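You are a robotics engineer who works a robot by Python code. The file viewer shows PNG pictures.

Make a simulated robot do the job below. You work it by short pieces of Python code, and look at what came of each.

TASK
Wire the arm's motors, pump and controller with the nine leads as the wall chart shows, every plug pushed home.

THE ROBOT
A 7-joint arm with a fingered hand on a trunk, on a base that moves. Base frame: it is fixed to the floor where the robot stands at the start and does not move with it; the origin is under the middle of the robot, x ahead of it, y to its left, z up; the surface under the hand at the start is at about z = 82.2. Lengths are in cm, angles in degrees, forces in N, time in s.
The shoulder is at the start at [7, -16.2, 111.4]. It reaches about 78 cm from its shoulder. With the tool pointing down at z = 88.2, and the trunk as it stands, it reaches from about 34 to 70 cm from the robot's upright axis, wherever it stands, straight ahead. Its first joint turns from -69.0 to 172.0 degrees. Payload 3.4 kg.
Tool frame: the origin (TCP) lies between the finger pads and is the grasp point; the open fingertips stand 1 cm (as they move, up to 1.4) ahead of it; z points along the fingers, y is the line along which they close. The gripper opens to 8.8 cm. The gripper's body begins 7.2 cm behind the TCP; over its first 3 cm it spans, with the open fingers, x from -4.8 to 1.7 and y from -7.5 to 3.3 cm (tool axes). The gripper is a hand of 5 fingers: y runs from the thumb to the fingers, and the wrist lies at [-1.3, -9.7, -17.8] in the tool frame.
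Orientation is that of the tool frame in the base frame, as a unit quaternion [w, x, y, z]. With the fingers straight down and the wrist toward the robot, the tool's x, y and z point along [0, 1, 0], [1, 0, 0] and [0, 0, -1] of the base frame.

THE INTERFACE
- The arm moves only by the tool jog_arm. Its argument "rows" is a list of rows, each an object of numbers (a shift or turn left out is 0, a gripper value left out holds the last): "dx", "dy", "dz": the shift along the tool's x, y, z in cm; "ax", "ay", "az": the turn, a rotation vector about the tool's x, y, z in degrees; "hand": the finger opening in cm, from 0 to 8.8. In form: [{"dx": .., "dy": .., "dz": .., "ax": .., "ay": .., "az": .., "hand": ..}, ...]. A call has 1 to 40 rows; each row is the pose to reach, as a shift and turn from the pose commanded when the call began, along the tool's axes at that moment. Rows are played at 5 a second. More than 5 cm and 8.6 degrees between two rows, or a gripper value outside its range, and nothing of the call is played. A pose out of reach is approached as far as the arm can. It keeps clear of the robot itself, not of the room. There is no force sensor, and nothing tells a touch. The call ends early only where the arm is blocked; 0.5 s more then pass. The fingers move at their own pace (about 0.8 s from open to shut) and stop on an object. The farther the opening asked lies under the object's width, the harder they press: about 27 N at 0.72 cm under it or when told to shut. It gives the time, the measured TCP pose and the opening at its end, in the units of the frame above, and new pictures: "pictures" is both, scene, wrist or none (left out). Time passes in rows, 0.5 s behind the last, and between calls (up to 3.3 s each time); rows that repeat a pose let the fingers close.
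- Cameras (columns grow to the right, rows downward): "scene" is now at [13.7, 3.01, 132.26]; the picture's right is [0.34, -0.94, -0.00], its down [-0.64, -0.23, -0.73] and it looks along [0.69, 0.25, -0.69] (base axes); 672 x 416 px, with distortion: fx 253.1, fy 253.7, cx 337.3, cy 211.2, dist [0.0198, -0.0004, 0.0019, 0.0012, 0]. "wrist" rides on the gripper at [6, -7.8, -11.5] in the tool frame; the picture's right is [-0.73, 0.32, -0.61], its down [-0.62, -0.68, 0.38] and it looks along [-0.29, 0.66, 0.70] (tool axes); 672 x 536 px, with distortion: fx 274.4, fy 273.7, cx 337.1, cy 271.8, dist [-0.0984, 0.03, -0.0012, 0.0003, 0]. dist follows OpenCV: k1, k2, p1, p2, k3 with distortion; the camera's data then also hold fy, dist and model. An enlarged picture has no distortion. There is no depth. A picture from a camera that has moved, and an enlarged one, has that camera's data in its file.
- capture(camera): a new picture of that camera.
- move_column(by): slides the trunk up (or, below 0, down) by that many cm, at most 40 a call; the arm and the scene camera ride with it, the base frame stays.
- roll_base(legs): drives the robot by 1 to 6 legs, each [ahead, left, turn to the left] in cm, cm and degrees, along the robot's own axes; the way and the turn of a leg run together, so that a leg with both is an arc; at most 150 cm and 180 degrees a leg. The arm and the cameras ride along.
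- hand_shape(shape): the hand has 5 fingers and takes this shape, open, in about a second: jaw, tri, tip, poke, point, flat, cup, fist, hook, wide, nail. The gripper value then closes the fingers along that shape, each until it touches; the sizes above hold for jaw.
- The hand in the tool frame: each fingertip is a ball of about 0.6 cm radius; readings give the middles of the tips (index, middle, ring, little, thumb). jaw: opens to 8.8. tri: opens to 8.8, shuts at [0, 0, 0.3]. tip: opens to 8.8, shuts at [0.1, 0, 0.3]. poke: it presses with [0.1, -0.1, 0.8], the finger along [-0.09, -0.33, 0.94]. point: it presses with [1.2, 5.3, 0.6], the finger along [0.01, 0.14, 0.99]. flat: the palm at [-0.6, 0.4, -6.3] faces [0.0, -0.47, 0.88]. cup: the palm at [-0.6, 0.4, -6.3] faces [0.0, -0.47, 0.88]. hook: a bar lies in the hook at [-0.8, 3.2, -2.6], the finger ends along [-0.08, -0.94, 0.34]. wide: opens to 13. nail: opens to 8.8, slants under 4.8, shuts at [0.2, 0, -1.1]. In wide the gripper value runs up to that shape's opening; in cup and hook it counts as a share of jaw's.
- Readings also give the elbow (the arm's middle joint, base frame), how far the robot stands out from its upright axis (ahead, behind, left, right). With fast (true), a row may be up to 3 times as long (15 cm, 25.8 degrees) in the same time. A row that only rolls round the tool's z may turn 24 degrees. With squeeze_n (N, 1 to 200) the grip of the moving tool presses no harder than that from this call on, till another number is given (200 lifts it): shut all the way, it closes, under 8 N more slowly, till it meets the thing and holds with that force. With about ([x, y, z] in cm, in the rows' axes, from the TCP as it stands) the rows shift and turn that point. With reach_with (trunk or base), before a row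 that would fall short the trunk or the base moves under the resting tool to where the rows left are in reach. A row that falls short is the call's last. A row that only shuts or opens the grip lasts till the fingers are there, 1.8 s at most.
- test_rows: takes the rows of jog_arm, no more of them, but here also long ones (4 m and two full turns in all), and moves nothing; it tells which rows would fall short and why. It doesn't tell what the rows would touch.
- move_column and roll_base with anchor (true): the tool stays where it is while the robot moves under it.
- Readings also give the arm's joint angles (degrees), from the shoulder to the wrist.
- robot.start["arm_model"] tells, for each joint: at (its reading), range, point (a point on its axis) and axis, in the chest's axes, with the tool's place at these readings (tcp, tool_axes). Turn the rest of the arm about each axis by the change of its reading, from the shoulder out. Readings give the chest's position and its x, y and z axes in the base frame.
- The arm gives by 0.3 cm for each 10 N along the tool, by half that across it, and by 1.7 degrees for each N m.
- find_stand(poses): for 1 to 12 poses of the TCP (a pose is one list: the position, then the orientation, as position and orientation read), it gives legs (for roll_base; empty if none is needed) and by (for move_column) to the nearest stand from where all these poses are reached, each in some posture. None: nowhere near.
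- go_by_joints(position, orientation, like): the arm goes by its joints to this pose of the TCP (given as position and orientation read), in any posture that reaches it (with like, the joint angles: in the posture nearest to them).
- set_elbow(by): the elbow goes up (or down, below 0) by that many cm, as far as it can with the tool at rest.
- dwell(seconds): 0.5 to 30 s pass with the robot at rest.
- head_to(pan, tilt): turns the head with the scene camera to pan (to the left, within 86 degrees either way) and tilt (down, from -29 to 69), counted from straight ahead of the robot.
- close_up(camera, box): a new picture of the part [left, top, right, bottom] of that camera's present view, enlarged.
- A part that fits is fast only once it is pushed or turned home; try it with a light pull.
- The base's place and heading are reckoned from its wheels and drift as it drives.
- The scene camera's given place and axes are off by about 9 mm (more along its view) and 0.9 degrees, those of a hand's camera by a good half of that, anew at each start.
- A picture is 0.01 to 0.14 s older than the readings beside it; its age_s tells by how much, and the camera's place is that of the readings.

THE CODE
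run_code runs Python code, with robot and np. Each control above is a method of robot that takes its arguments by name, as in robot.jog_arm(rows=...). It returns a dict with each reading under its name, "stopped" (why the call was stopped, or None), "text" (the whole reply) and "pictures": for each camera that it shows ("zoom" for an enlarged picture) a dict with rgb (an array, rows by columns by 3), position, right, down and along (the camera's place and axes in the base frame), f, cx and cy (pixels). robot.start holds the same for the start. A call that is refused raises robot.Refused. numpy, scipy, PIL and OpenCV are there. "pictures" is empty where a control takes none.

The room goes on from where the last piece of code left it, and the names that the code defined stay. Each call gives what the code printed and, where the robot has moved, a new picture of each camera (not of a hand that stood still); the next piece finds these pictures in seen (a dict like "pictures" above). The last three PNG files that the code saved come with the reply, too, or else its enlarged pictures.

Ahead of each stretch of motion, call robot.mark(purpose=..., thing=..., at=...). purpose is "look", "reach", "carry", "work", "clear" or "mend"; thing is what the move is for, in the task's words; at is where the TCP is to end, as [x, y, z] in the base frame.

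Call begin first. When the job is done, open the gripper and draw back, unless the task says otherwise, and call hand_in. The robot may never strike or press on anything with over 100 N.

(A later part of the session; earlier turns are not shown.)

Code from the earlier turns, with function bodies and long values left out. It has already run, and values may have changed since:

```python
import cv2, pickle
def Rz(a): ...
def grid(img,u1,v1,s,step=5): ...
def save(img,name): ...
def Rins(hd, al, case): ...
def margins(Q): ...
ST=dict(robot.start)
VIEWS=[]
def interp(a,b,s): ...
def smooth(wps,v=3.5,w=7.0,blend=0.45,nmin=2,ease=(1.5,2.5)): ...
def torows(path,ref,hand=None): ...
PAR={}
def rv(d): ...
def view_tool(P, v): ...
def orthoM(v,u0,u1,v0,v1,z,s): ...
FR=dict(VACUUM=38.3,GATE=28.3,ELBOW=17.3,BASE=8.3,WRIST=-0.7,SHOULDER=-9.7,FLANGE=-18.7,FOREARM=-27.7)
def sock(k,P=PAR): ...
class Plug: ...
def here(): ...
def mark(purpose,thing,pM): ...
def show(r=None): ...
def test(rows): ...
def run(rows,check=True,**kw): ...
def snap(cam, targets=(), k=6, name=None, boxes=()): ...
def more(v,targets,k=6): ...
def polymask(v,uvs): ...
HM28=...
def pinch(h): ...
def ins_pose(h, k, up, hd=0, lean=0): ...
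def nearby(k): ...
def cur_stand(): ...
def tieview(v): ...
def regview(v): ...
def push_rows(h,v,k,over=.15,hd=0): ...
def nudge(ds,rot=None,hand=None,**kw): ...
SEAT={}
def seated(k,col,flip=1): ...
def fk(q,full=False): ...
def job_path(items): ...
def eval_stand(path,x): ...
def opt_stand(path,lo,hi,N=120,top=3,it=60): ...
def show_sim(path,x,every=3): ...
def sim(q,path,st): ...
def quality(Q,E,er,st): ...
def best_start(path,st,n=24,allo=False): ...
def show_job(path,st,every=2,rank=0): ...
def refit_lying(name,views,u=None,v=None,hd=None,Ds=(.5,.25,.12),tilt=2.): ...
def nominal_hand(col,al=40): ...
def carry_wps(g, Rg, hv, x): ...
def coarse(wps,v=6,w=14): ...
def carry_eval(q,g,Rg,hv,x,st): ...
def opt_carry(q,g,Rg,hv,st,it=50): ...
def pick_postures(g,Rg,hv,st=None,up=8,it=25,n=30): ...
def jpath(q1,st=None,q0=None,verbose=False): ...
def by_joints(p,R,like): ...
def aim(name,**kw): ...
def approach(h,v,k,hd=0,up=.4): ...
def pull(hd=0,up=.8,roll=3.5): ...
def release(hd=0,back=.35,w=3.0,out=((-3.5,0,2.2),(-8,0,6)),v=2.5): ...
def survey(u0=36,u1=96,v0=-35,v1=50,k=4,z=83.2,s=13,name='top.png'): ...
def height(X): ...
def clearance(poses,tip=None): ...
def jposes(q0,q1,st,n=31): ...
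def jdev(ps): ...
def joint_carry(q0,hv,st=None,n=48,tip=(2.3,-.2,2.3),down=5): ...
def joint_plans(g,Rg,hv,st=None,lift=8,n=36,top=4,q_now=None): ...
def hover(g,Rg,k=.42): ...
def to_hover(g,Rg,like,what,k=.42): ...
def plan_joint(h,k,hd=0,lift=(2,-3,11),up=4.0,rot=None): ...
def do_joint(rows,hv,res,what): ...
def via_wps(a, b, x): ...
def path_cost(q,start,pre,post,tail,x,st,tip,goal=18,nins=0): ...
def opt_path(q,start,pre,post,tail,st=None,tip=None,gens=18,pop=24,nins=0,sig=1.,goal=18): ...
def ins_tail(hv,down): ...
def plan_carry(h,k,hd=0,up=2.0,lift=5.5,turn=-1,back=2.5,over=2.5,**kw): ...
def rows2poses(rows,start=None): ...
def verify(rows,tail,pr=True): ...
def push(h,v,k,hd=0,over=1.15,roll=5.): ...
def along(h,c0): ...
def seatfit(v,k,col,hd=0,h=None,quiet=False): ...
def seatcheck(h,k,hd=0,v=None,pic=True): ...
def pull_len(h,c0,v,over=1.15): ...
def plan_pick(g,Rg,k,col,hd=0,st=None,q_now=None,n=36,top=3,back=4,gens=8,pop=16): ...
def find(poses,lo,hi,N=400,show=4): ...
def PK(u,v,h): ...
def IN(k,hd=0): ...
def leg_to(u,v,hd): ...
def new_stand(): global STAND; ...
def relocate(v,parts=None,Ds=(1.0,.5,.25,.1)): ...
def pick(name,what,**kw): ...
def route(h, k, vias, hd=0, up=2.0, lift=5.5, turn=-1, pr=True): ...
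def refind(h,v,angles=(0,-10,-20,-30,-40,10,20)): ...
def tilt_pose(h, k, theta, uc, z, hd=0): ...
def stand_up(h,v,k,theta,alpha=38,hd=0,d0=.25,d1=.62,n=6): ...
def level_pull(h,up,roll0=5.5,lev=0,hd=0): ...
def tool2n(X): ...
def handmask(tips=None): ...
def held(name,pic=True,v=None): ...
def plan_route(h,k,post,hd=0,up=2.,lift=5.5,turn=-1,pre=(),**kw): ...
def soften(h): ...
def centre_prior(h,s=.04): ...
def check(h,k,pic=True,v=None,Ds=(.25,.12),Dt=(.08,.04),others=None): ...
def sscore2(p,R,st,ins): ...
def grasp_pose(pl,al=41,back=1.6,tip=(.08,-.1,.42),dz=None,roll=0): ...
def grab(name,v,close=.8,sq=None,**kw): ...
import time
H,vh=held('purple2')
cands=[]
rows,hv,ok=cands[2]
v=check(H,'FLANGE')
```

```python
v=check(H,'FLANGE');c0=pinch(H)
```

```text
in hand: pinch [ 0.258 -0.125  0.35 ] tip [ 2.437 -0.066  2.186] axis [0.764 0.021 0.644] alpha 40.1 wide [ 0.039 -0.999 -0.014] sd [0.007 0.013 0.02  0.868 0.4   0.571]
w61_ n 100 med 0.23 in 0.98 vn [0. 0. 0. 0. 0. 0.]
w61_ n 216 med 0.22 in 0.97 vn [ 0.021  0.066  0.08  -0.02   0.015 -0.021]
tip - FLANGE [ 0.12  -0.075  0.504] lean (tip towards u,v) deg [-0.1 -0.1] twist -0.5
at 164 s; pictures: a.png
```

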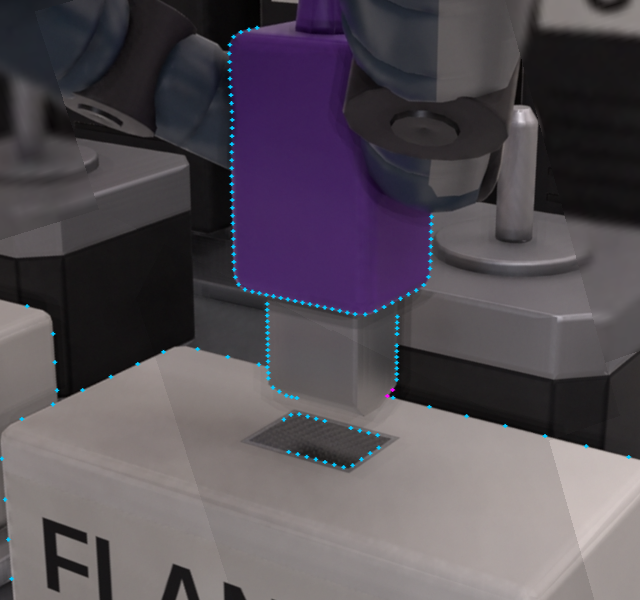

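```python
v=check(H,'FLANGE');c0=pinch(H);show()
```

```text
in hand: pinch [ 0.258 -0.126  0.349] tip [ 2.436 -0.066  2.186] axis [0.764 0.021 0.645] alpha 40.1 wide [ 0.039 -0.999 -0.014] sd [0.007 0.013 0.02  0.871 0.387 0.574]
w62_ n 102 med 0.25 in 0.98 vn [0. 0. 0. 0. 0. 0.]
w62_ n 217 med 0.21 in 0.96 vn [ 0.022  0.066  0.08  -0.018  0.013 -0.017]
tip - FLANGE [ 0.121 -0.075  0.504] lean (tip towards u,v) deg [-0.1 -0.1] twist -0.5
t 164.0 M [ 73.954 -18.815  89.32 ] w 1.57 q [-34.9, 69.4, -51.3, 78.6, 95.0, 56.4, -70.8] chest z 139.98 tips [0.13, 1.02, 0.22] [0.12, -1.15, 0.11]
at 164 s; pictures: a.png
```

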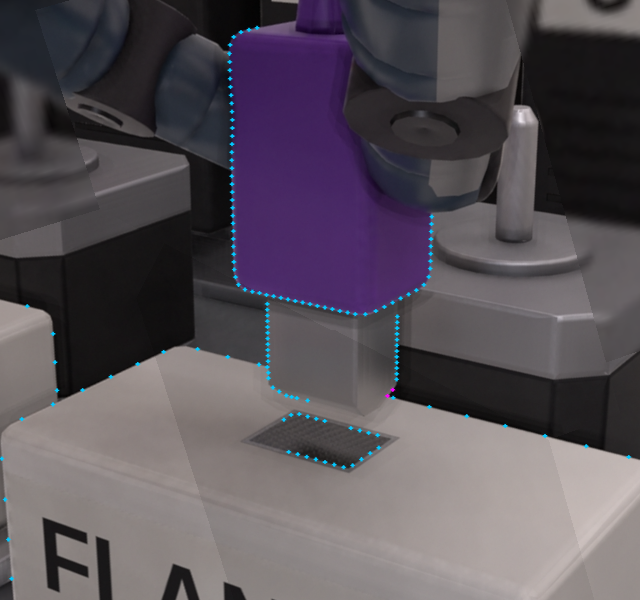

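```python
mark('work','press purple plug home in FLANGE',ins_pose(H,'FLANGE',-1.25)[0]);push(H,v,'FLANGE');
```

```text
t 165.9 M [ 73.592 -18.632  87.15 ] w 1.57 q [-29.9, 61.3, -52.8, 65.2, 84.6, 59.0, -59.9] chest z 140.19 tips [0.13, 1.29, 0.16] [-0.74, -1.06, -0.03]
at 166 s; pictures: scene, wrist
```

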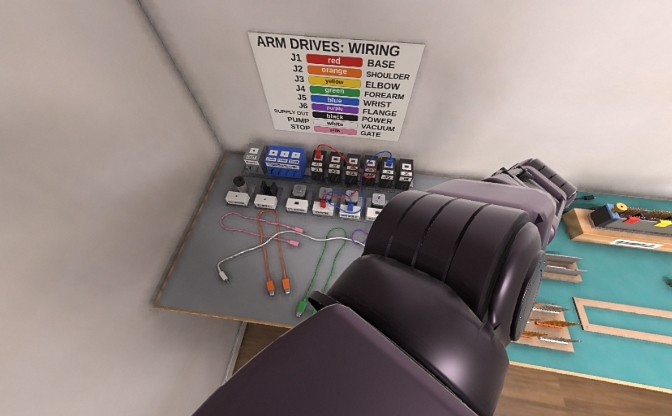

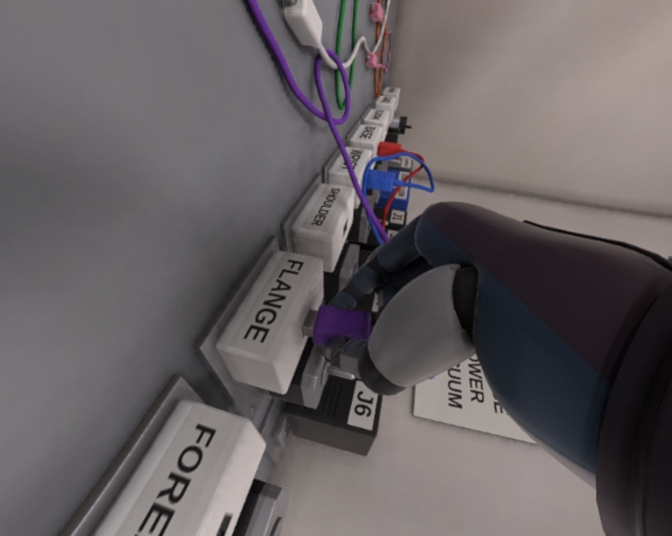

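```python
v=seatcheck(H,'FLANGE');print('slip',along(H,c0),'pull',pull_len(H,c0,v));show()
```

```text
w63_ n 150 med 0.26 in 0.99 vn [ 0.054  0.033  0.107 -0.089 -0.06  -0.146]
FLANGE: gap 0.486 off [-0.001  0.058] lean [-2.8 -5.7] points 36
slip -0.9548647237974057 pull 1.138915524357202
t 165.9 M [ 73.592 -18.632  87.15 ] w 1.57 q [-29.9, 61.3, -52.8, 65.2, 84.6, 59.0, -59.9] chest z 140.19 tips [0.13, 1.29, 0.16] [-0.74, -1.06, -0.03]
at 166 s; pictures: a.png
```

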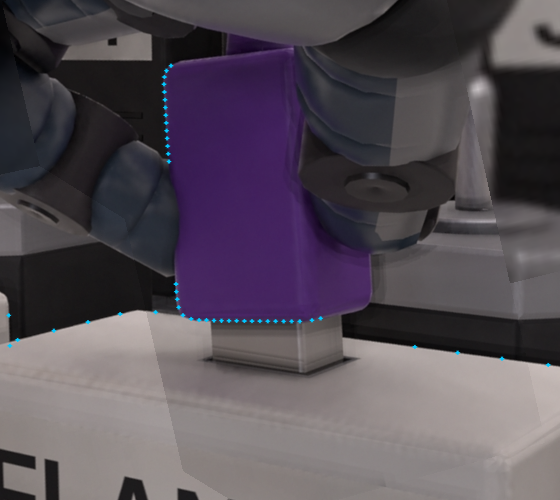

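```python
def std_hand(col,back=1.6,al=40,name='h_std'):
    a=np.radians(al);x=np.array([np.cos(a),0,np.sin(a)]);y=np.array([0,-1.,0])
    return Plug(name,col,np.array([.24,-.12,.35])+back*x,np.array([x,y,np.cross(x,y)]).T,'T')
H=std_hand('purple',1.75)
a,R=ins_pose(H,'FLANGE',-1.25+.486);R=rv(R[:,2]*6)@R
t,R0=here();cmd=ins_pose(std_hand('purple',name='h_tmp'),'FLANGE',-2.4)[0];print(t,cmd,a)
s=(np.array([73.83,-18.74,86.42]),R0)
ps=[(s[0]+[0,0,.5],R0),(s[0]+[0,0,.95],R0),(s[0]+[0,0,.95],R0),interp((s[0]+[0,0,.95],R0),(a,R),.5),(a,R)]
mark('mend','grip the half-seated purple plug anew',a)
run(torows(ps,s,[None,None,2.7,None,None]),check=False);
```

```text
[ 73.592 -18.632  87.15 ] [ 73.887 -18.583  86.492] [ 73.887 -18.583  88.278]
t 168.0 M [ 73.912 -18.301  88.47 ] w 2.83 q [-34.1, 64.9, -49.2, 75.2, 94.8, 58.1, -66.3] chest z 140.05 tips [0.13, 1.91, 0.31] [0.0, -2.0, 0.18]
at 168 s; pictures: scene, wrist
```

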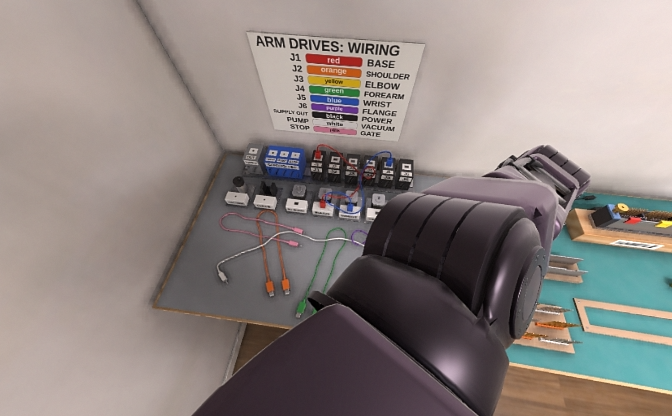

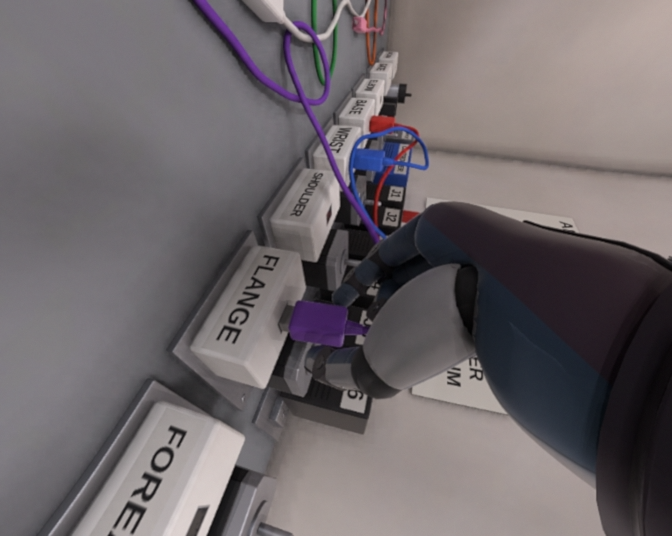

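```python
v=snap('wrist',[sock('FLANGE')+[0,0,1.5],sock('FLANGE')+[-1,3,-1.5],sock('FLANGE')+[-1,-3,-1.5]]+[sock(j)+[-1.5,0,-.7] for j in nearby('FLANGE') if j!='FLANGE']);v['mask']=[polymask(v,HM28)]
Ht=std_hand('purple',name='h_tmp');v=seatcheck(Ht,'FLANGE',v=v);print(pinch(Ht),view_tool(PAR,v)[0],a)
```

```text
w64_ n 164 med 0.26 in 0.97 vn [-0.01  -0.033 -0.071 -0.156 -0.008 -0.048]
FLANGE: gap 0.496 off [0.003 0.06 ] lean [-2.3 -5.2] points 62
[ 0.451 -0.158  0.535] [ 73.963 -18.383  88.422] [ 73.887 -18.583  88.278]
at 168 s; pictures: a.png
```

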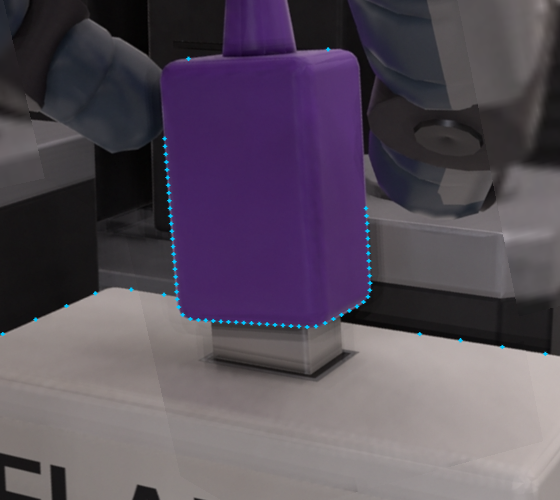

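```python
def zpose(h,k,z,phi,hd=0):
    a,R=ins_pose(h,k,z,hd);return a,rv(R[:,2]*phi)@R
s=view_tool(PAR,v);z0=-1.25+.496;c0=pinch(H)
ps=[zpose(H,'FLANGE',z0,6)]*2;hand=[None,0.]
for z in np.linspace(z0,-2.45,7)[1:]:
    ps.append(zpose(H,'FLANGE',z,6+12*np.clip((z0-z)/1.1,0,1)));hand.append(None)
mark('work','press purple plug home in FLANGE',ps[-1][0]);run(torows(ps,s,hand));CMD=ps[-1]
```

```text
t 171.3 M [ 73.644 -18.596  86.98 ] w 1.32 q [-31.2, 56.6, -48.1, 65.3, 91.6, 63.3, -55.5] chest z 140.0 tips [0.1, 1.45, 0.28] [-1.09, -0.72, -0.09]
at 171 s; pictures: scene, wrist
```

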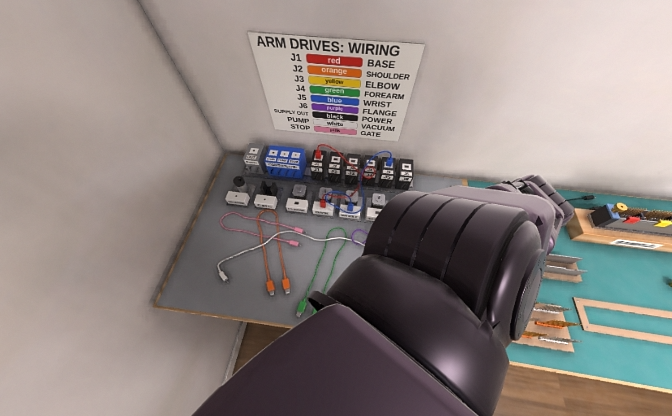

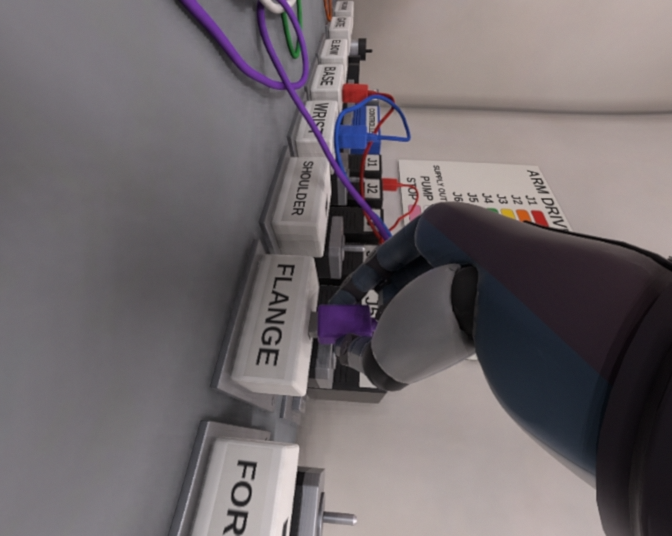

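```python
v=seatcheck(H,'FLANGE');print('slip',along(H,c0),pinch(H),'defl',view_tool(PAR,v)[0]-CMD[0]);show()
```

```text
w65_ n 147 med 0.58 in 0.89 vn [ 0.039 -0.054  0.012 -0.038 -0.065 -0.033]
FLANGE: gap 0.386 off [0.011 0.062] lean [-2.5 -5.2] points 35
slip -1.1971580591782514 [-0.638  0.386 -0.064] defl [-0.22  -0.08   0.418]
t 171.3 M [ 73.644 -18.596  86.98 ] w 1.32 q [-31.2, 56.6, -48.1, 65.3, 91.6, 63.3, -55.5] chest z 140.0 tips [0.1, 1.45, 0.28] [-1.09, -0.72, -0.09]
at 171 s; pictures: a.png
```

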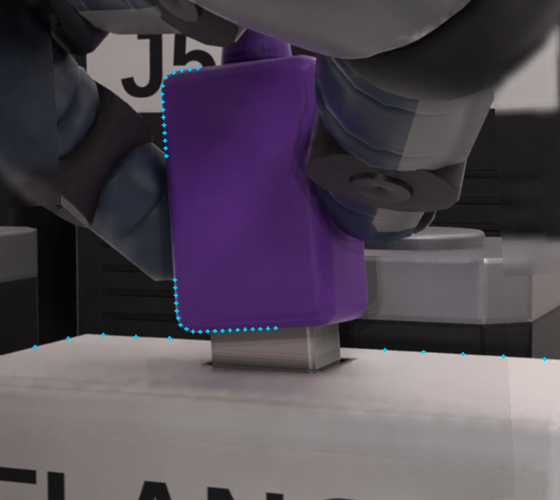

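```python
tv,Rv=view_tool(PAR,v);print('rot defl',np.degrees(cv2.Rodrigues(Rv@CMD[1].T)[0].ravel()).round(1))
ps=[(CMD[0]+d,CMD[1]) for d in np.array([[0,-.2,0],[-.05,-.38,-.1],[-.05,-.42,-.3]])]
mark('work','press purple plug home in FLANGE',ps[-1][0]);run(torows(ps,CMD),check=False);CMD=ps[-1]
```

```text
rot defl [ 0.3 -0.3  0. ]
t 172.2 M [ 73.751 -18.795  86.89 ] w 1.34 q [-30.9, 55.9, -48.3, 63.8, 90.6, 63.8, -54.4] chest z 139.98 tips [0.08, 1.55, 0.29] [-1.11, -0.71, -0.22]
at 172 s; pictures: scene, wrist
```

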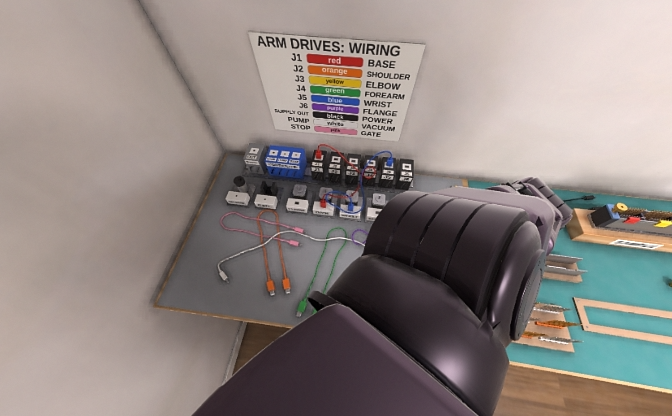

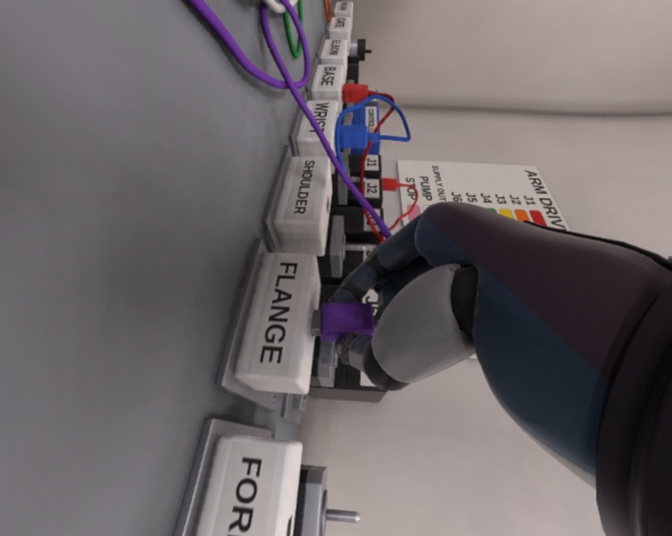

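```python
v=seatcheck(H,'FLANGE');print('slip',along(H,c0),pinch(H),'defl',view_tool(PAR,v)[0]-CMD[0]);show()
```

```text
w66_ n 141 med 0.51 in 0.85 vn [-0.004 -0.04   0.053 -0.09  -0.114 -0.073]
FLANGE: gap 0.378 off [0.009 0.055] lean [-2.6 -5.1] points 35
slip -1.331844082253926 [-0.696  0.529 -0.135] defl [-0.174  0.216  0.585]
t 172.2 M [ 73.751 -18.795  86.89 ] w 1.34 q [-30.9, 55.9, -48.3, 63.8, 90.6, 63.8, -54.4] chest z 139.98 tips [0.08, 1.55, 0.29] [-1.11, -0.71, -0.22]
at 172 s; pictures: a.png
```

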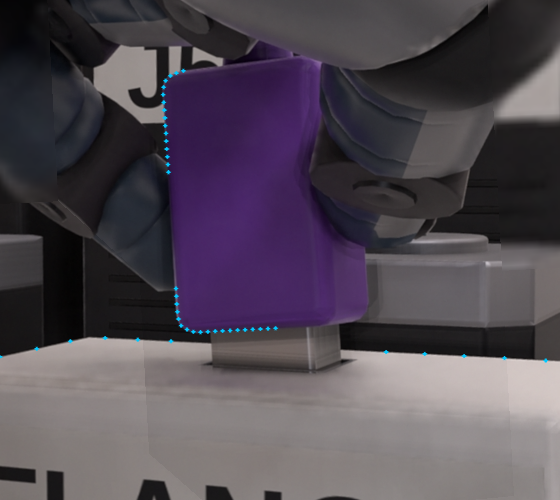

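```python
for w in VIEWS:
    if w['cam']=='wrist' and 'tips' in w and ('gap' in w or 'tip' in w):
        t_,R_=view_tool(PAR,w);print(w['name'],t_.round(2),'al %.0f roll %.1f'%(np.degrees(np.arcsin(-R_[2,2])),np.degrees(np.arcsin(R_[2,1]))),w['tips'][0],w['tips'][4],'gap %.2f'%w['gap'] if 'gap' in w else 'tip %s'%np.round(w['tip'],2))
for k,P in SEAT.items(): p,R=P.local();print(k,(p-sock(k)).round(3),np.degrees(R[:2,0]).round(1))
```

```text
w22_ [89.42 12.4  93.37] al 39 roll 5.4 [0.01 1.13 0.42] [-0.17 -1.23  0.11] tip [ 0.02  0.01 -0.88]
w23_ [89.41 12.35 92.93] al 39 roll 6.8 [0.01 1.13 0.42] [-0.17 -1.23  0.11] tip [ 0.01  0.02 -1.28]
w24_ [89.56 12.39 93.3 ] al 40 roll 1.0 [0.07 1.09 0.17] [ 0.28 -1.45  0.07] tip [ 0.    0.02 -1.26]
w30_ [73.61 -0.71 91.13] al 40 roll 2.6 [0.15 1.04 0.36] [-0.01 -1.29  0.21] tip [-0.33 -0.16  2.3 ]
w31_ [73.8  -0.53 89.12] al 37 roll 2.2 [0.15 1.04 0.36] [-0.01 -1.29  0.21] tip [ 0.02 -0.    0.31]
w32_ [73.8  -0.55 86.93] al 37 roll 7.2 [0.1  0.85 0.16] [-0.13 -1.1   0.06] gap -0.01
w33_ [73.88 -0.54 87.28] al 38 roll 1.7 [0.21 0.82 0.16] [ 0.39 -1.18  0.16] gap -0.00
w41_ [ 89.7  -11.46  96.52] al 40 roll 1.7 [0.09 1.19 0.33] [ 0.15 -1.26  0.19] tip [-1.42  0.12  2.6 ]
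w42_ [ 90.58 -11.58  94.67] al 28 roll 2.4 [0.13 1.16 0.29] [ 0.15 -1.26  0.19] tip [ 0.03 -0.11  0.46]
w43_ [ 89.51 -11.75  93.93] al 38 roll 3.5 [-0.02  1.19  0.29] [ 0.09 -1.22  0.11] gap 0.97
w44_ [ 89.38 -11.59  92.63] al 37 roll 6.9 [0.12 1.14 0.17] [-0.25 -1.05  0.24] gap 0.01
w45_ [ 89.52 -11.64  93.  ] al 38 roll 3.6 [0.12 1.14 0.17] [ 0.25 -1.14  0.21] gap -0.00
w50_ [89.21 24.09 96.02] al 40 roll 1.7 [-0.06  1.64  0.29] [-0.06 -0.25  0.14] tip [-0.02  0.34  1.57]
w51_ [89.35 23.58 94.81] al 42 roll 2.2 [ 0.5  -1.31 -1.15] [-0.52  1.28 -0.68] tip [ 0.36 -0.26  0.38]
w60_ [ 73.69 -18.74  90.91] al 41 roll 1.4 [0.13 1.02 0.22] [ 0.12 -1.15  0.11] tip [-0.26 -0.02  2.  ]
w61_ [ 74.02 -18.64  89.41] al 40 roll -1.3 [0.13 1.02 0.22] [ 0.12 -1.15  0.11] tip [ 0.12 -0.08  0.5 ]
w62_ [ 74.02 -18.64  89.41] al 40 roll -1.3 [0.13 1.02 0.22] [ 0.12 -1.15  0.11] tip [ 0.12 -0.08  0.5 ]
w63_ [ 73.76 -18.51  87.2 ] al 39 roll 4.2 [0.13 1.29 0.16] [-0.74 -1.06 -0.03] gap 0.49
w64_ [ 73.96 -18.38  88.42] al 41 roll 4.1 [0.13 1.91 0.31] [ 0.   -2.    0.18] gap 0.50
w65_ [ 73.67 -18.66  87.01] al 40 roll 14.1 [0.1  1.45 0.28] [-1.09 -0.72 -0.09] gap 0.39
w66_ [ 73.66 -18.79  86.88] al 39 roll 14.4 [0.08 1.55 0.29] [-1.11 -0.71 -0.22] gap 0.38
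BASE [0. 0. 0.] [0. 0.]
J1 [0. 0. 0.] [0. 0.]
WRIST [-0.023 -0.014 -0.   ] [-0.1  0.7]
J5 [ 0.002 -0.002 -0.004] [-0.3  1.3]
FLANGE [0.009 0.055 0.378] [-2.6 -5.1]
at 172 s; pictures: none, as the robot has not moved
```

```python
def std_hand(col,back=1.6,al=40,name='h_std',c=(.13,-.07,.2)):
    # plug held with the point `back` behind its front face at the middle of the two fingertips
    a=np.radians(al);x=np.array([np.cos(a),0,np.sin(a)]);y=np.array([0,-1.,0])
    return Plug(name,col,np.array(c)+back*x,np.array([x,y,np.cross(x,y)]).T,'T')
def upose(h,k,z,roll,hd=0):
    a,R=ins_pose(h,k,z,hd);return a,rv(Rz(np.radians(hd))[:,0]*roll)@R
H=std_hand('purple',2.1,68);z0=-1.25+.38
tg=upose(H,'FLANGE',z0,4);print(tg[0])
p1=(CMD[0]+[.05,.3,.6],CMD[1]);p2=(CMD[0]+[.05,.42,1.1],rv(-CMD[1][:,2]*6)@CMD[1])
mv=smooth([p2,tg],v=1.2,w=7.5);ps=[p1,p2,p2]+mv
rows=torows(ps,CMD,[None,None,2.8]+[None]*len(mv))
Q,E,er=sim(ST['joint angles'],ps+[upose(H,'FLANGE',-2.4,9)],cur_stand());print(Q.round(),margins(Q).round(),er.max());print(test(rows))
```

```text
[ 74.046 -18.633  88.347]
[[-31.  57. -48.  65.  91.  62. -55.]
 [-32.  60. -49.  68.  92.  60. -60.]
 [-32.  60. -49.  68.  92.  60. -60.]
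 [-32.  62. -49.  69.  91.  58. -58.]
 [-32.  66. -51.  71.  89.  54. -51.]
 [-31.  70. -54.  72.  84.  50. -42.]
 [-28.  73. -56.  70.  76.  46. -30.]
 [-26.  75. -59.  69.  70.  45. -22.]
 [-25.  75. -59.  68.  67.  44. -19.]
 [-22.  68. -61.  58.  60.  51. -11.]] [19. 21. 21. 23. 27. 31. 35. 36. 37. 30.] 0.000759687955797203
every row is in reach
at 172 s; pictures: scene, wrist
```

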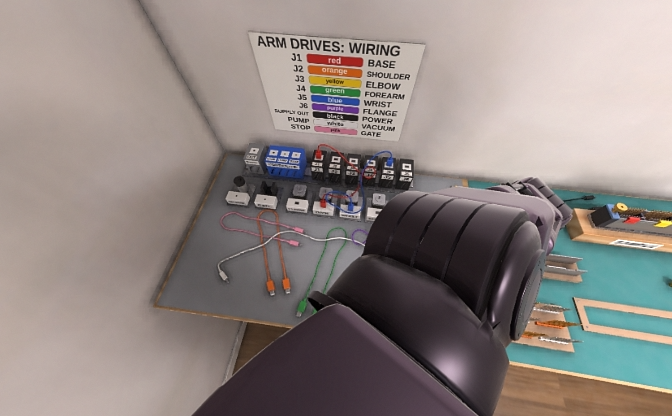

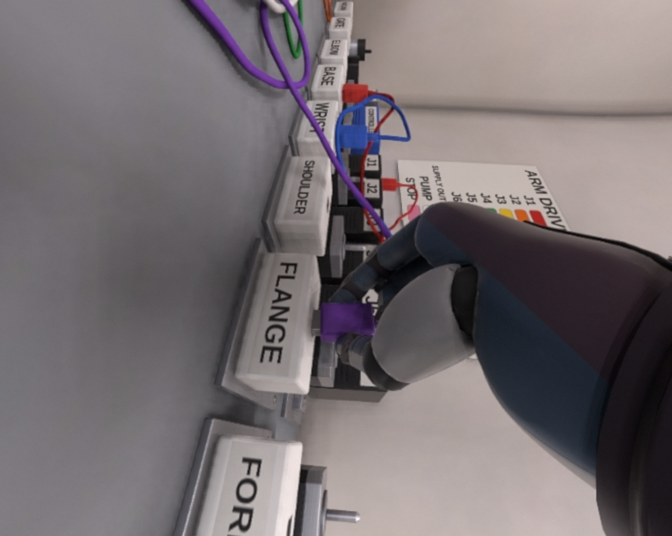

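```python
mark('mend','grip the half-seated purple plug more steeply',tg[0]);run(rows,check=False);
```

```text
t 175.0 M [ 74.025 -18.753  88.22 ] w 2.73 q [-27.0, 74.9, -58.2, 69.5, 68.5, 44.1, -20.7] chest z 140.08 tips [-0.03, 1.88, 0.38] [-0.02, -1.98, 0.35]
at 175 s; pictures: scene, wrist
```

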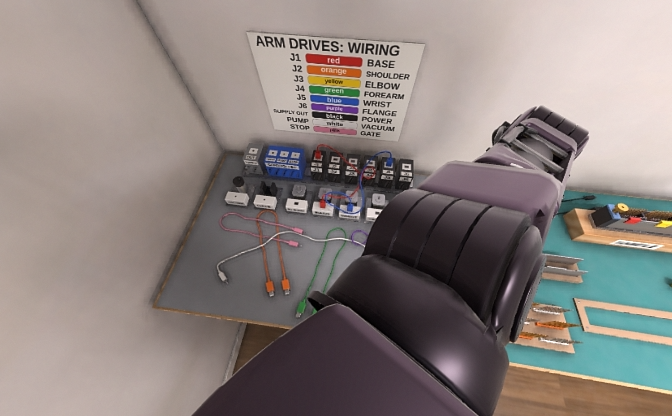

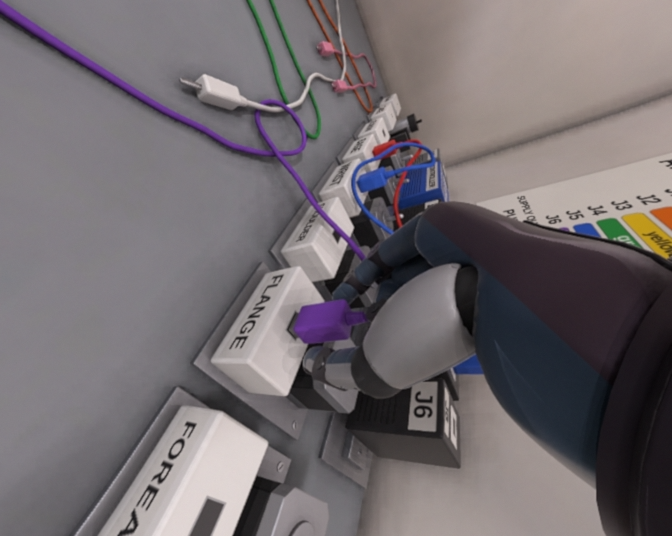

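```python
def opensnap(k):
    s=sock(k);v=snap('wrist',[s+[0,0,1.5]]+([s+[-1,3,-1.5],s+[-1,-3,-1.5]] if k in FR else [s+[-3,0,-.5]])+[sock(j)+[-1.5,0,-.7] for j in nearby(k) if j!=k]);v['mask']=[polymask(v,HM28)];return v
Ht=std_hand('purple',name='h_tmp');v=seatcheck(Ht,'FLANGE',v=opensnap('FLANGE'));print(pinch(Ht),view_tool(PAR,v)[0],tg[0])
```

```text
w67_ n 175 med 0.29 in 0.98 vn [ 0.028 -0.03   0.01   0.013 -0.068 -0.08 ]
FLANGE: gap 0.405 off [0.059 0.075] lean [-2.9 -5. ] points 65
[0.253 0.152 0.548] [ 74.166 -18.68   88.221] [ 74.046 -18.633  88.347]
at 175 s; pictures: a.png
```

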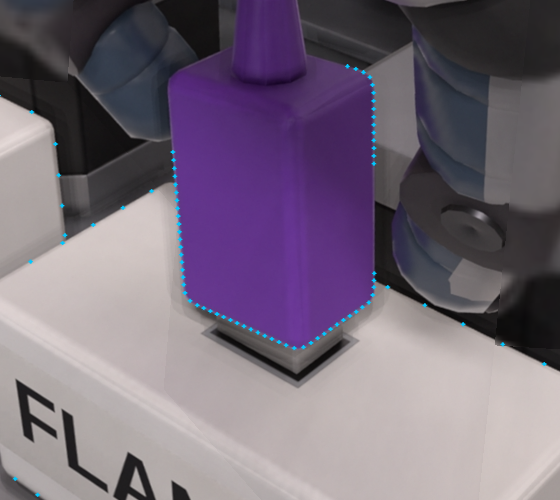

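```python
s=view_tool(PAR,v);a,R=upose(H,'FLANGE',-1.25+.4,4);CMD=(a+[0,-.05,0],R)
mark('work','press purple plug home in FLANGE',CMD[0]);run(torows([CMD]*2,s,[None,0.]),check=False);
```

```text
t 177.2 M [ 73.868 -18.789  88.44 ] w 1.19 q [-27.4, 75.4, -58.2, 70.3, 68.7, 44.1, -20.7] chest z 140.08 tips [-0.02, 1.48, 0.36] [0.05, -0.89, 0.15]
at 177 s; pictures: scene, wrist
```

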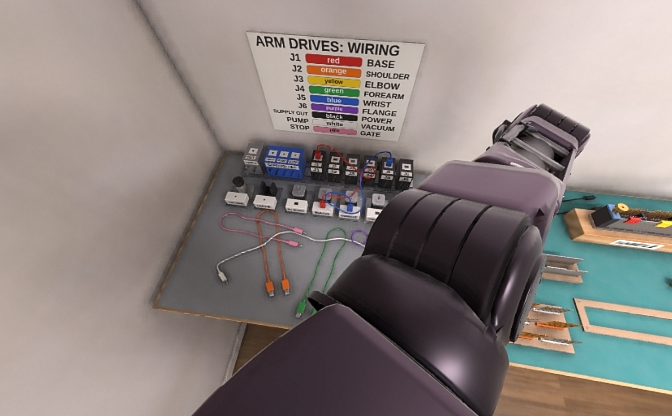

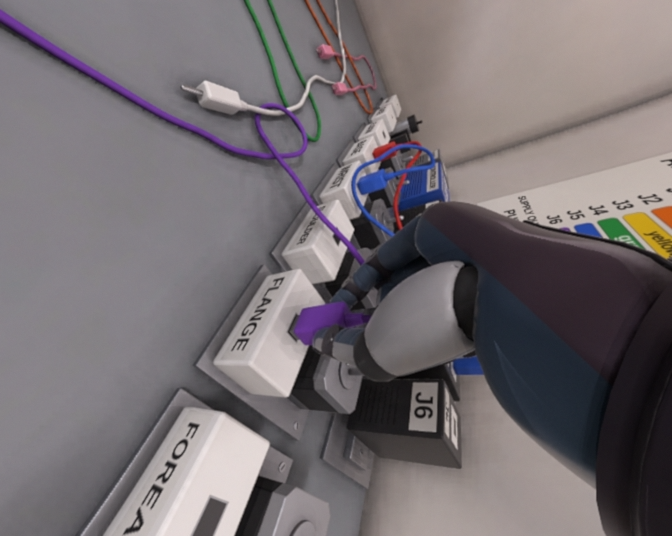

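```python
Ht=std_hand('purple',name='h_tmp');v=seatcheck(Ht,'FLANGE');print(pinch(Ht),view_tool(PAR,v)[0]-CMD[0]);show()
```

```text
w68_ n 171 med 0.25 in 0.98 vn [ 0.022 -0.013 -0.087 -0.014 -0.084 -0.099]
FLANGE: gap 0.410 off [0.046 0.071] lean [-2.  -4.1] points 52
[0.127 0.161 0.727] [-0.095 -0.041 -0.019]
t 177.2 M [ 73.868 -18.789  88.44 ] w 1.19 q [-27.4, 75.4, -58.2, 70.3, 68.7, 44.1, -20.7] chest z 140.08 tips [-0.02, 1.48, 0.36] [0.05, -0.89, 0.15]
at 177 s; pictures: a.png
```

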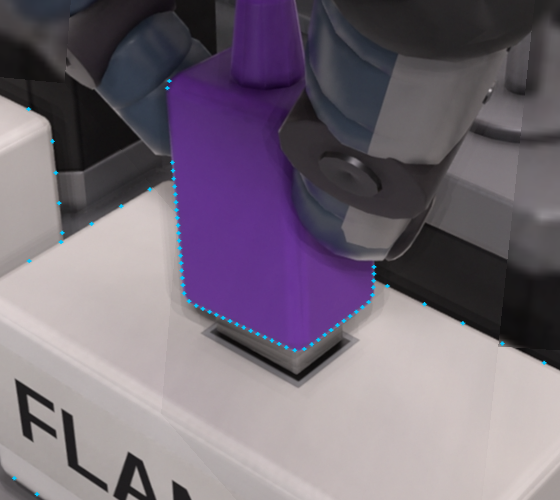

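```python
p=(CMD[0]+[-.03,-.3,0],rv([3,0,0])@CMD[1]);run(torows([interp(CMD,p,.5),p],CMD),check=False);CMD=p
```

```text
t 178.0 M [ 73.863 -18.976  88.4  ] w 1.19 q [-27.2, 73.2, -58.9, 65.8, 65.5, 49.4, -16.6] chest z 140.08 tips [-0.02, 1.48, 0.36] [0.05, -0.89, 0.15]
at 178 s; pictures: scene, wrist
```

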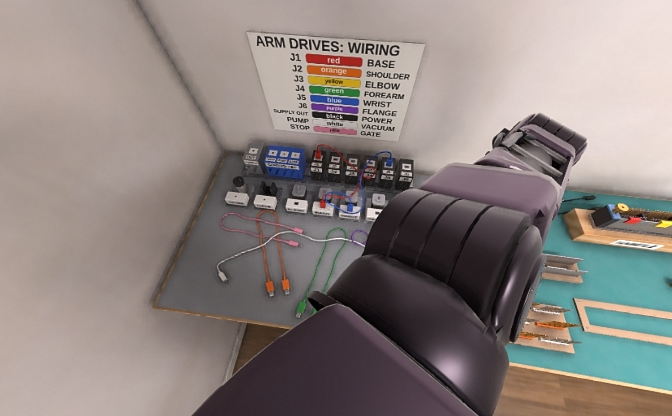

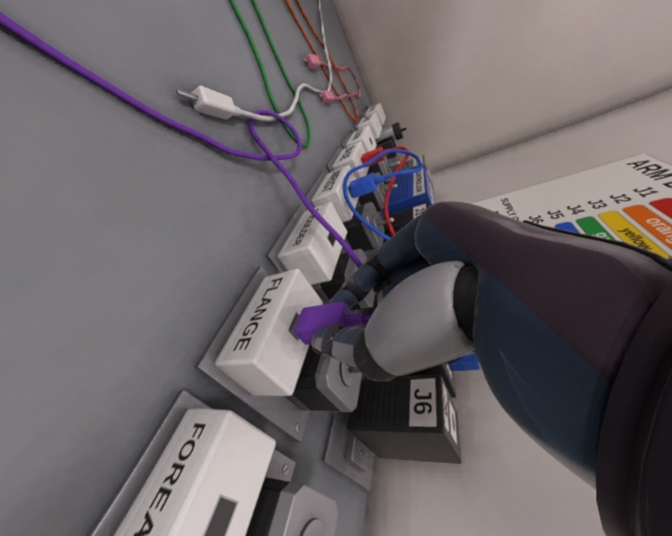

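```python
Ht=std_hand('purple',name='h_tmp');v=seatcheck(Ht,'FLANGE');print(pinch(Ht),view_tool(PAR,v)[0]-CMD[0]);show()
```

```text
w69_ n 174 med 0.23 in 0.99 vn [ 0.043 -0.006 -0.035  0.067 -0.069 -0.088]
FLANGE: gap 0.421 off [ 0.045 -0.013] lean [-1.3  0.6] points 51
[0.124 0.181 0.74 ] [-0.094 -0.025 -0.01 ]
t 178.0 M [ 73.863 -18.976  88.4  ] w 1.19 q [-27.2, 73.2, -58.9, 65.8, 65.5, 49.4, -16.6] chest z 140.08 tips [-0.02, 1.48, 0.36] [0.05, -0.89, 0.15]
at 178 s; pictures: a.png
```

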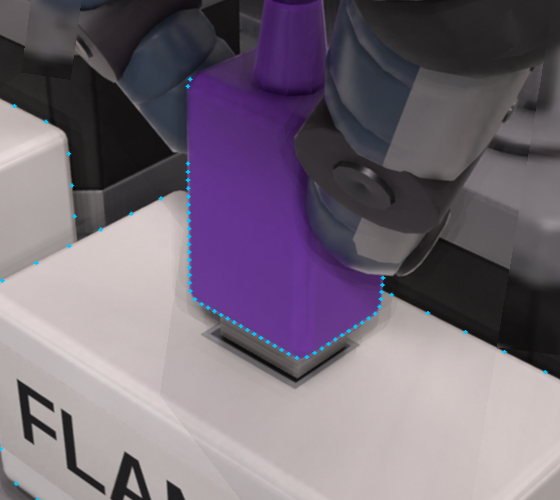

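```python
H=Ht;H.name;c0=pinch(H);ps=[(CMD[0]+np.array([0,-.08,-1.55])*f,rv([2*f,0,0])@CMD[1]) for f in np.arange(1,7)/6]
mark('work','press purple plug home in FLANGE',ps[-1][0]);run(torows(ps,CMD),check=False);CMD=ps[-1]
```

```text
t 179.5 M [ 73.78 -19.18  87.58] w 1.26 q [-25.1, 69.6, -59.6, 59.5, 61.5, 52.1, -12.1] chest z 140.12 tips [0.01, 1.63, 0.28] [-0.1, -0.82, 0.13]
at 180 s; pictures: scene, wrist
```

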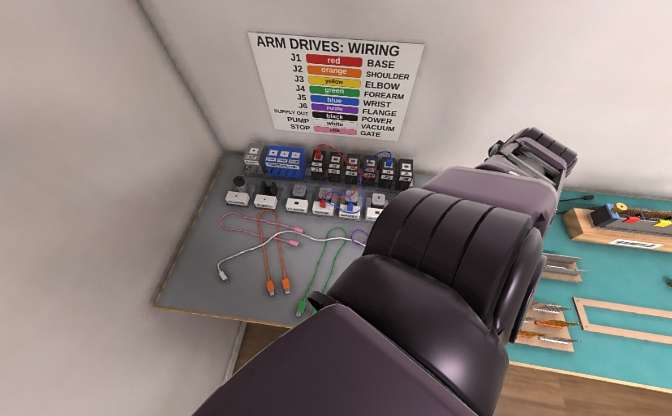

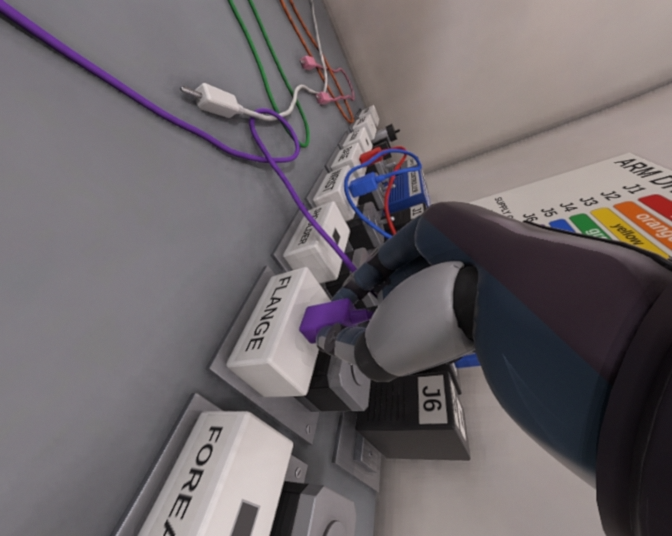

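```python
v=seatcheck(H,'FLANGE');print('slip',along(H,c0),pinch(H),'defl',view_tool(PAR,v)[0]-CMD[0]);show()
```

```text
w70_ n 171 med 0.26 in 0.98 vn [ 0.019  0.014  0.01  -0.028 -0.051  0.022]
FLANGE: gap -0.058 off [0.054 0.042] lean [-0.3  0.3] points 50
slip -0.2596554265163818 [0.002 0.372 0.539] defl [-0.154 -0.057  0.791]
t 179.5 M [ 73.78 -19.18  87.58] w 1.26 q [-25.1, 69.6, -59.6, 59.5, 61.5, 52.1, -12.1] chest z 140.12 tips [0.01, 1.63, 0.28] [-0.1, -0.82, 0.13]
at 180 s; pictures: a.png
```

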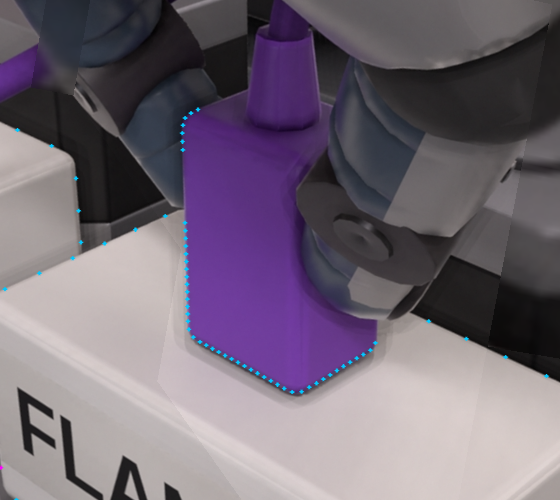

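```python
ps=[(CMD[0]+np.array([0,.1,1.22])*f,rv([-3*f,0,0])@CMD[1]) for f in (.4,.8,1)]
mark('work','light pull on purple plug in FLANGE',ps[-1][0]);run(torows(ps,CMD),check=False);CMD=ps[-1]
```

```text
t 180.5 M [ 73.832 -19.113  87.91 ] w 1.27 q [-26.9, 72.9, -58.6, 65.7, 65.2, 47.6, -16.8] chest z 139.92 tips [0.01, 1.63, 0.28] [0.03, -0.82, 0.1]
at 180 s; pictures: scene, wrist
```

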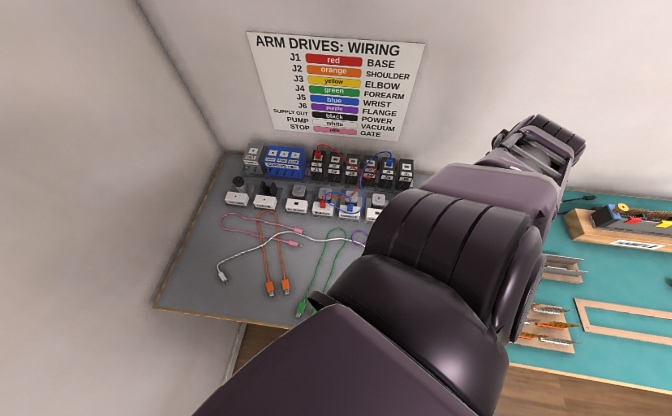

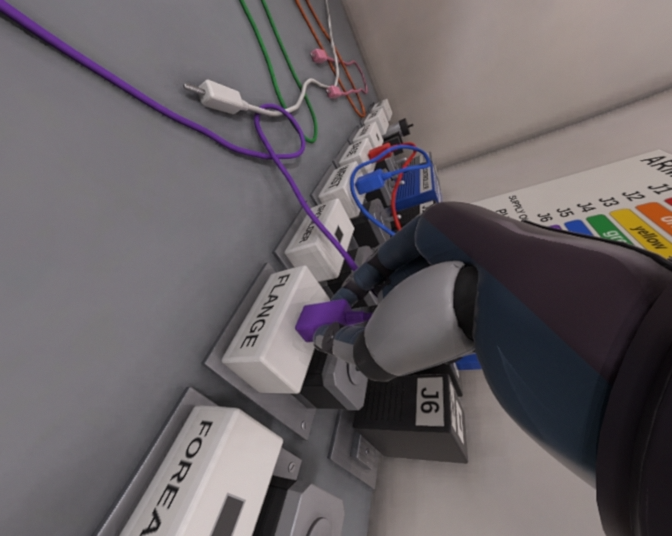

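```python
v=seatcheck(H,'FLANGE');print('slip',along(H,c0),pinch(H),'defl',view_tool(PAR,v)[0]-CMD[0], here()[0]-CMD[0]);show()
t,R=here();more(v,[[57,-2,83],[60,2,83]],4)
save(grid(orthoM(v,46,72,-22,14,82.6,25),72,14,25),'b.png')
```

```text
w71_ n 183 med 0.28 in 1.00 vn [ 0.017 -0.016 -0.061  0.065 -0.085 -0.083]
FLANGE: gap -0.026 off [0.044 0.036] lean [-1.2 -0. ] points 52
slip -0.043652039400154705 [0.148 0.321 0.699] defl [-0.057 -0.098 -0.165] [-0.184 -0.149 -0.127]
t 180.5 M [ 73.832 -19.113  87.91 ] w 1.27 q [-26.9, 72.9, -58.6, 65.7, 65.2, 47.6, -16.8] chest z 139.92 tips [0.01, 1.63, 0.28] [0.03, -0.82, 0.1]
at 180 s; pictures: a.png, b.png
```

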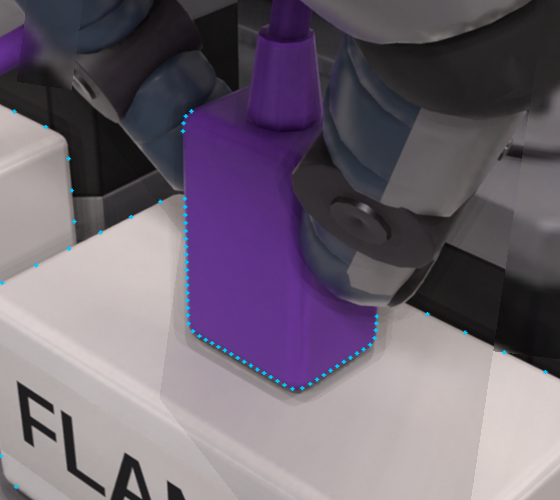

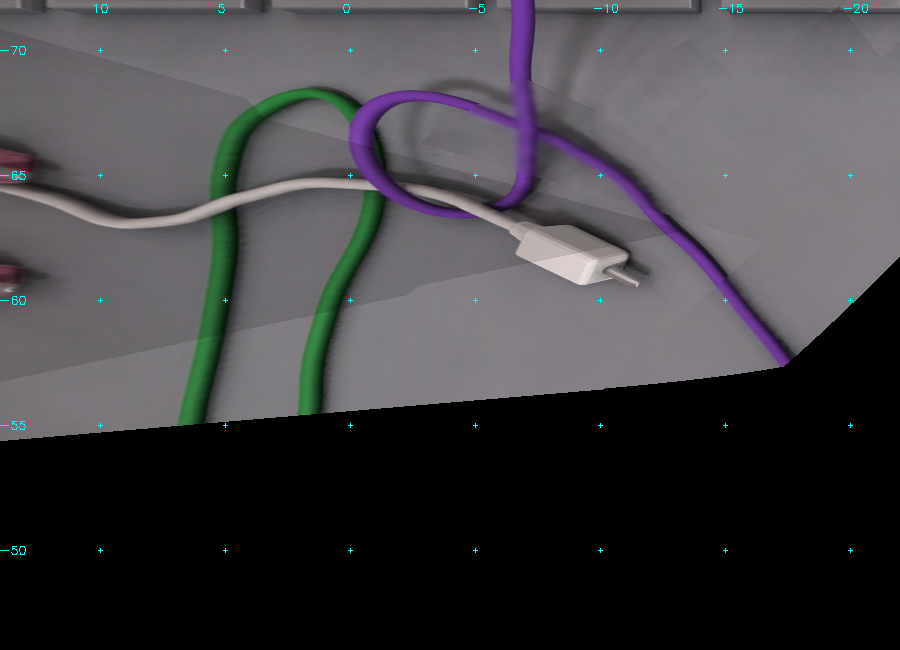

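```python
vS=survey(36,80,-10,50,k=6,s=18,z=82.8)
```

```text
s72_ n 1033 med 0.12 in 0.92 vn [ 0.054  0.03  -0.064  0.007 -0.027 -0.007]
at 180 s; pictures: top.png
```

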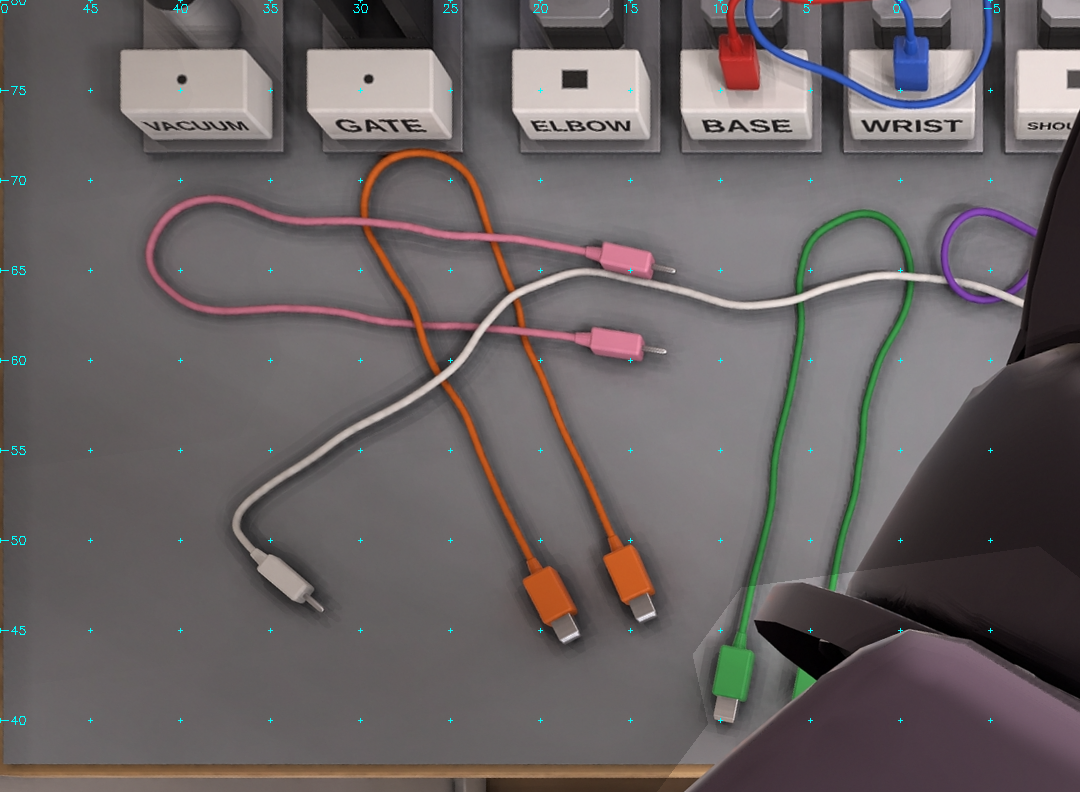

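```python
for n,(u,w,h) in dict(white1=(47,33,-130),pink1=(65.2,13.7,-100),pink2=(60.7,14.3,-97),orange1=(45.6,18.8,-153),orange2=(46.8,14.5,-156),green1=(41.2,9.5,168)).items():
    refit_lying(n,[vS],u,w,h)
def IN2(k,hd=0,al=60): return (sock(k)+[0,0,1.5],Rins(hd,al,'A'),1)
t0=time.time()
poses=[PK(65,15,-100),PK(60.7,16,-97),PK(48,34,-130),PK(52,-8,-100),IN('GATE',0),IN('STOP',0),IN('VACUUM',0),IN('PUMP',0),IN2('STOP'),IN2('VACUUM')]
out=find(poses,[15,-5,40,112],[24,22,120,144],N=300,show=4);print(time.time()-t0)
```

```text
white1 at [46.924 33.052 82.805] heading -130.3 pitch 0.1 roll -0.5 n 72 med 0.07 in 1.00
pink1 at [65.243 13.812 82.804] heading -102.6 pitch 0.3 roll 1.0 n 82 med 0.24 in 1.00
pink2 at [60.684 14.362 82.805] heading -98.7 pitch 0.0 roll 0.2 n 83 med 0.05 in 1.00
orange1 at [45.613 18.776 82.899] heading -152.4 pitch 0.1 roll -0.8 n 86 med 0.10 in 1.00
orange2 at [46.768 14.478 82.899] heading -156.0 pitch 0.1 roll -1.6 n 87 med 0.21 in 1.00
green1 at [41.219  9.508 82.899] heading 169.0 pitch 0.0 roll -1.5 n 84 med 0.18 in 1.00
15 [ 24.  14.  92. 135.] [15, 19, 34, 29, 15, 27, 25, 27, 22, 28]
14 [ 24.  11.  97. 133.] [13, 18, 33, 25, 14, 22, 22, 23, 19, 23]
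14 [ 24.  21.  81. 136.] [14, 18, 34, 30, 14, 28, 25, 28, 23, 31]
15 [ 24.  22.  85. 139.] [14, 21, 35, 31, 15, 29, 24, 31, 25, 31]
7.692474842071533
at 180 s; pictures: none, as the robot has not moved
```

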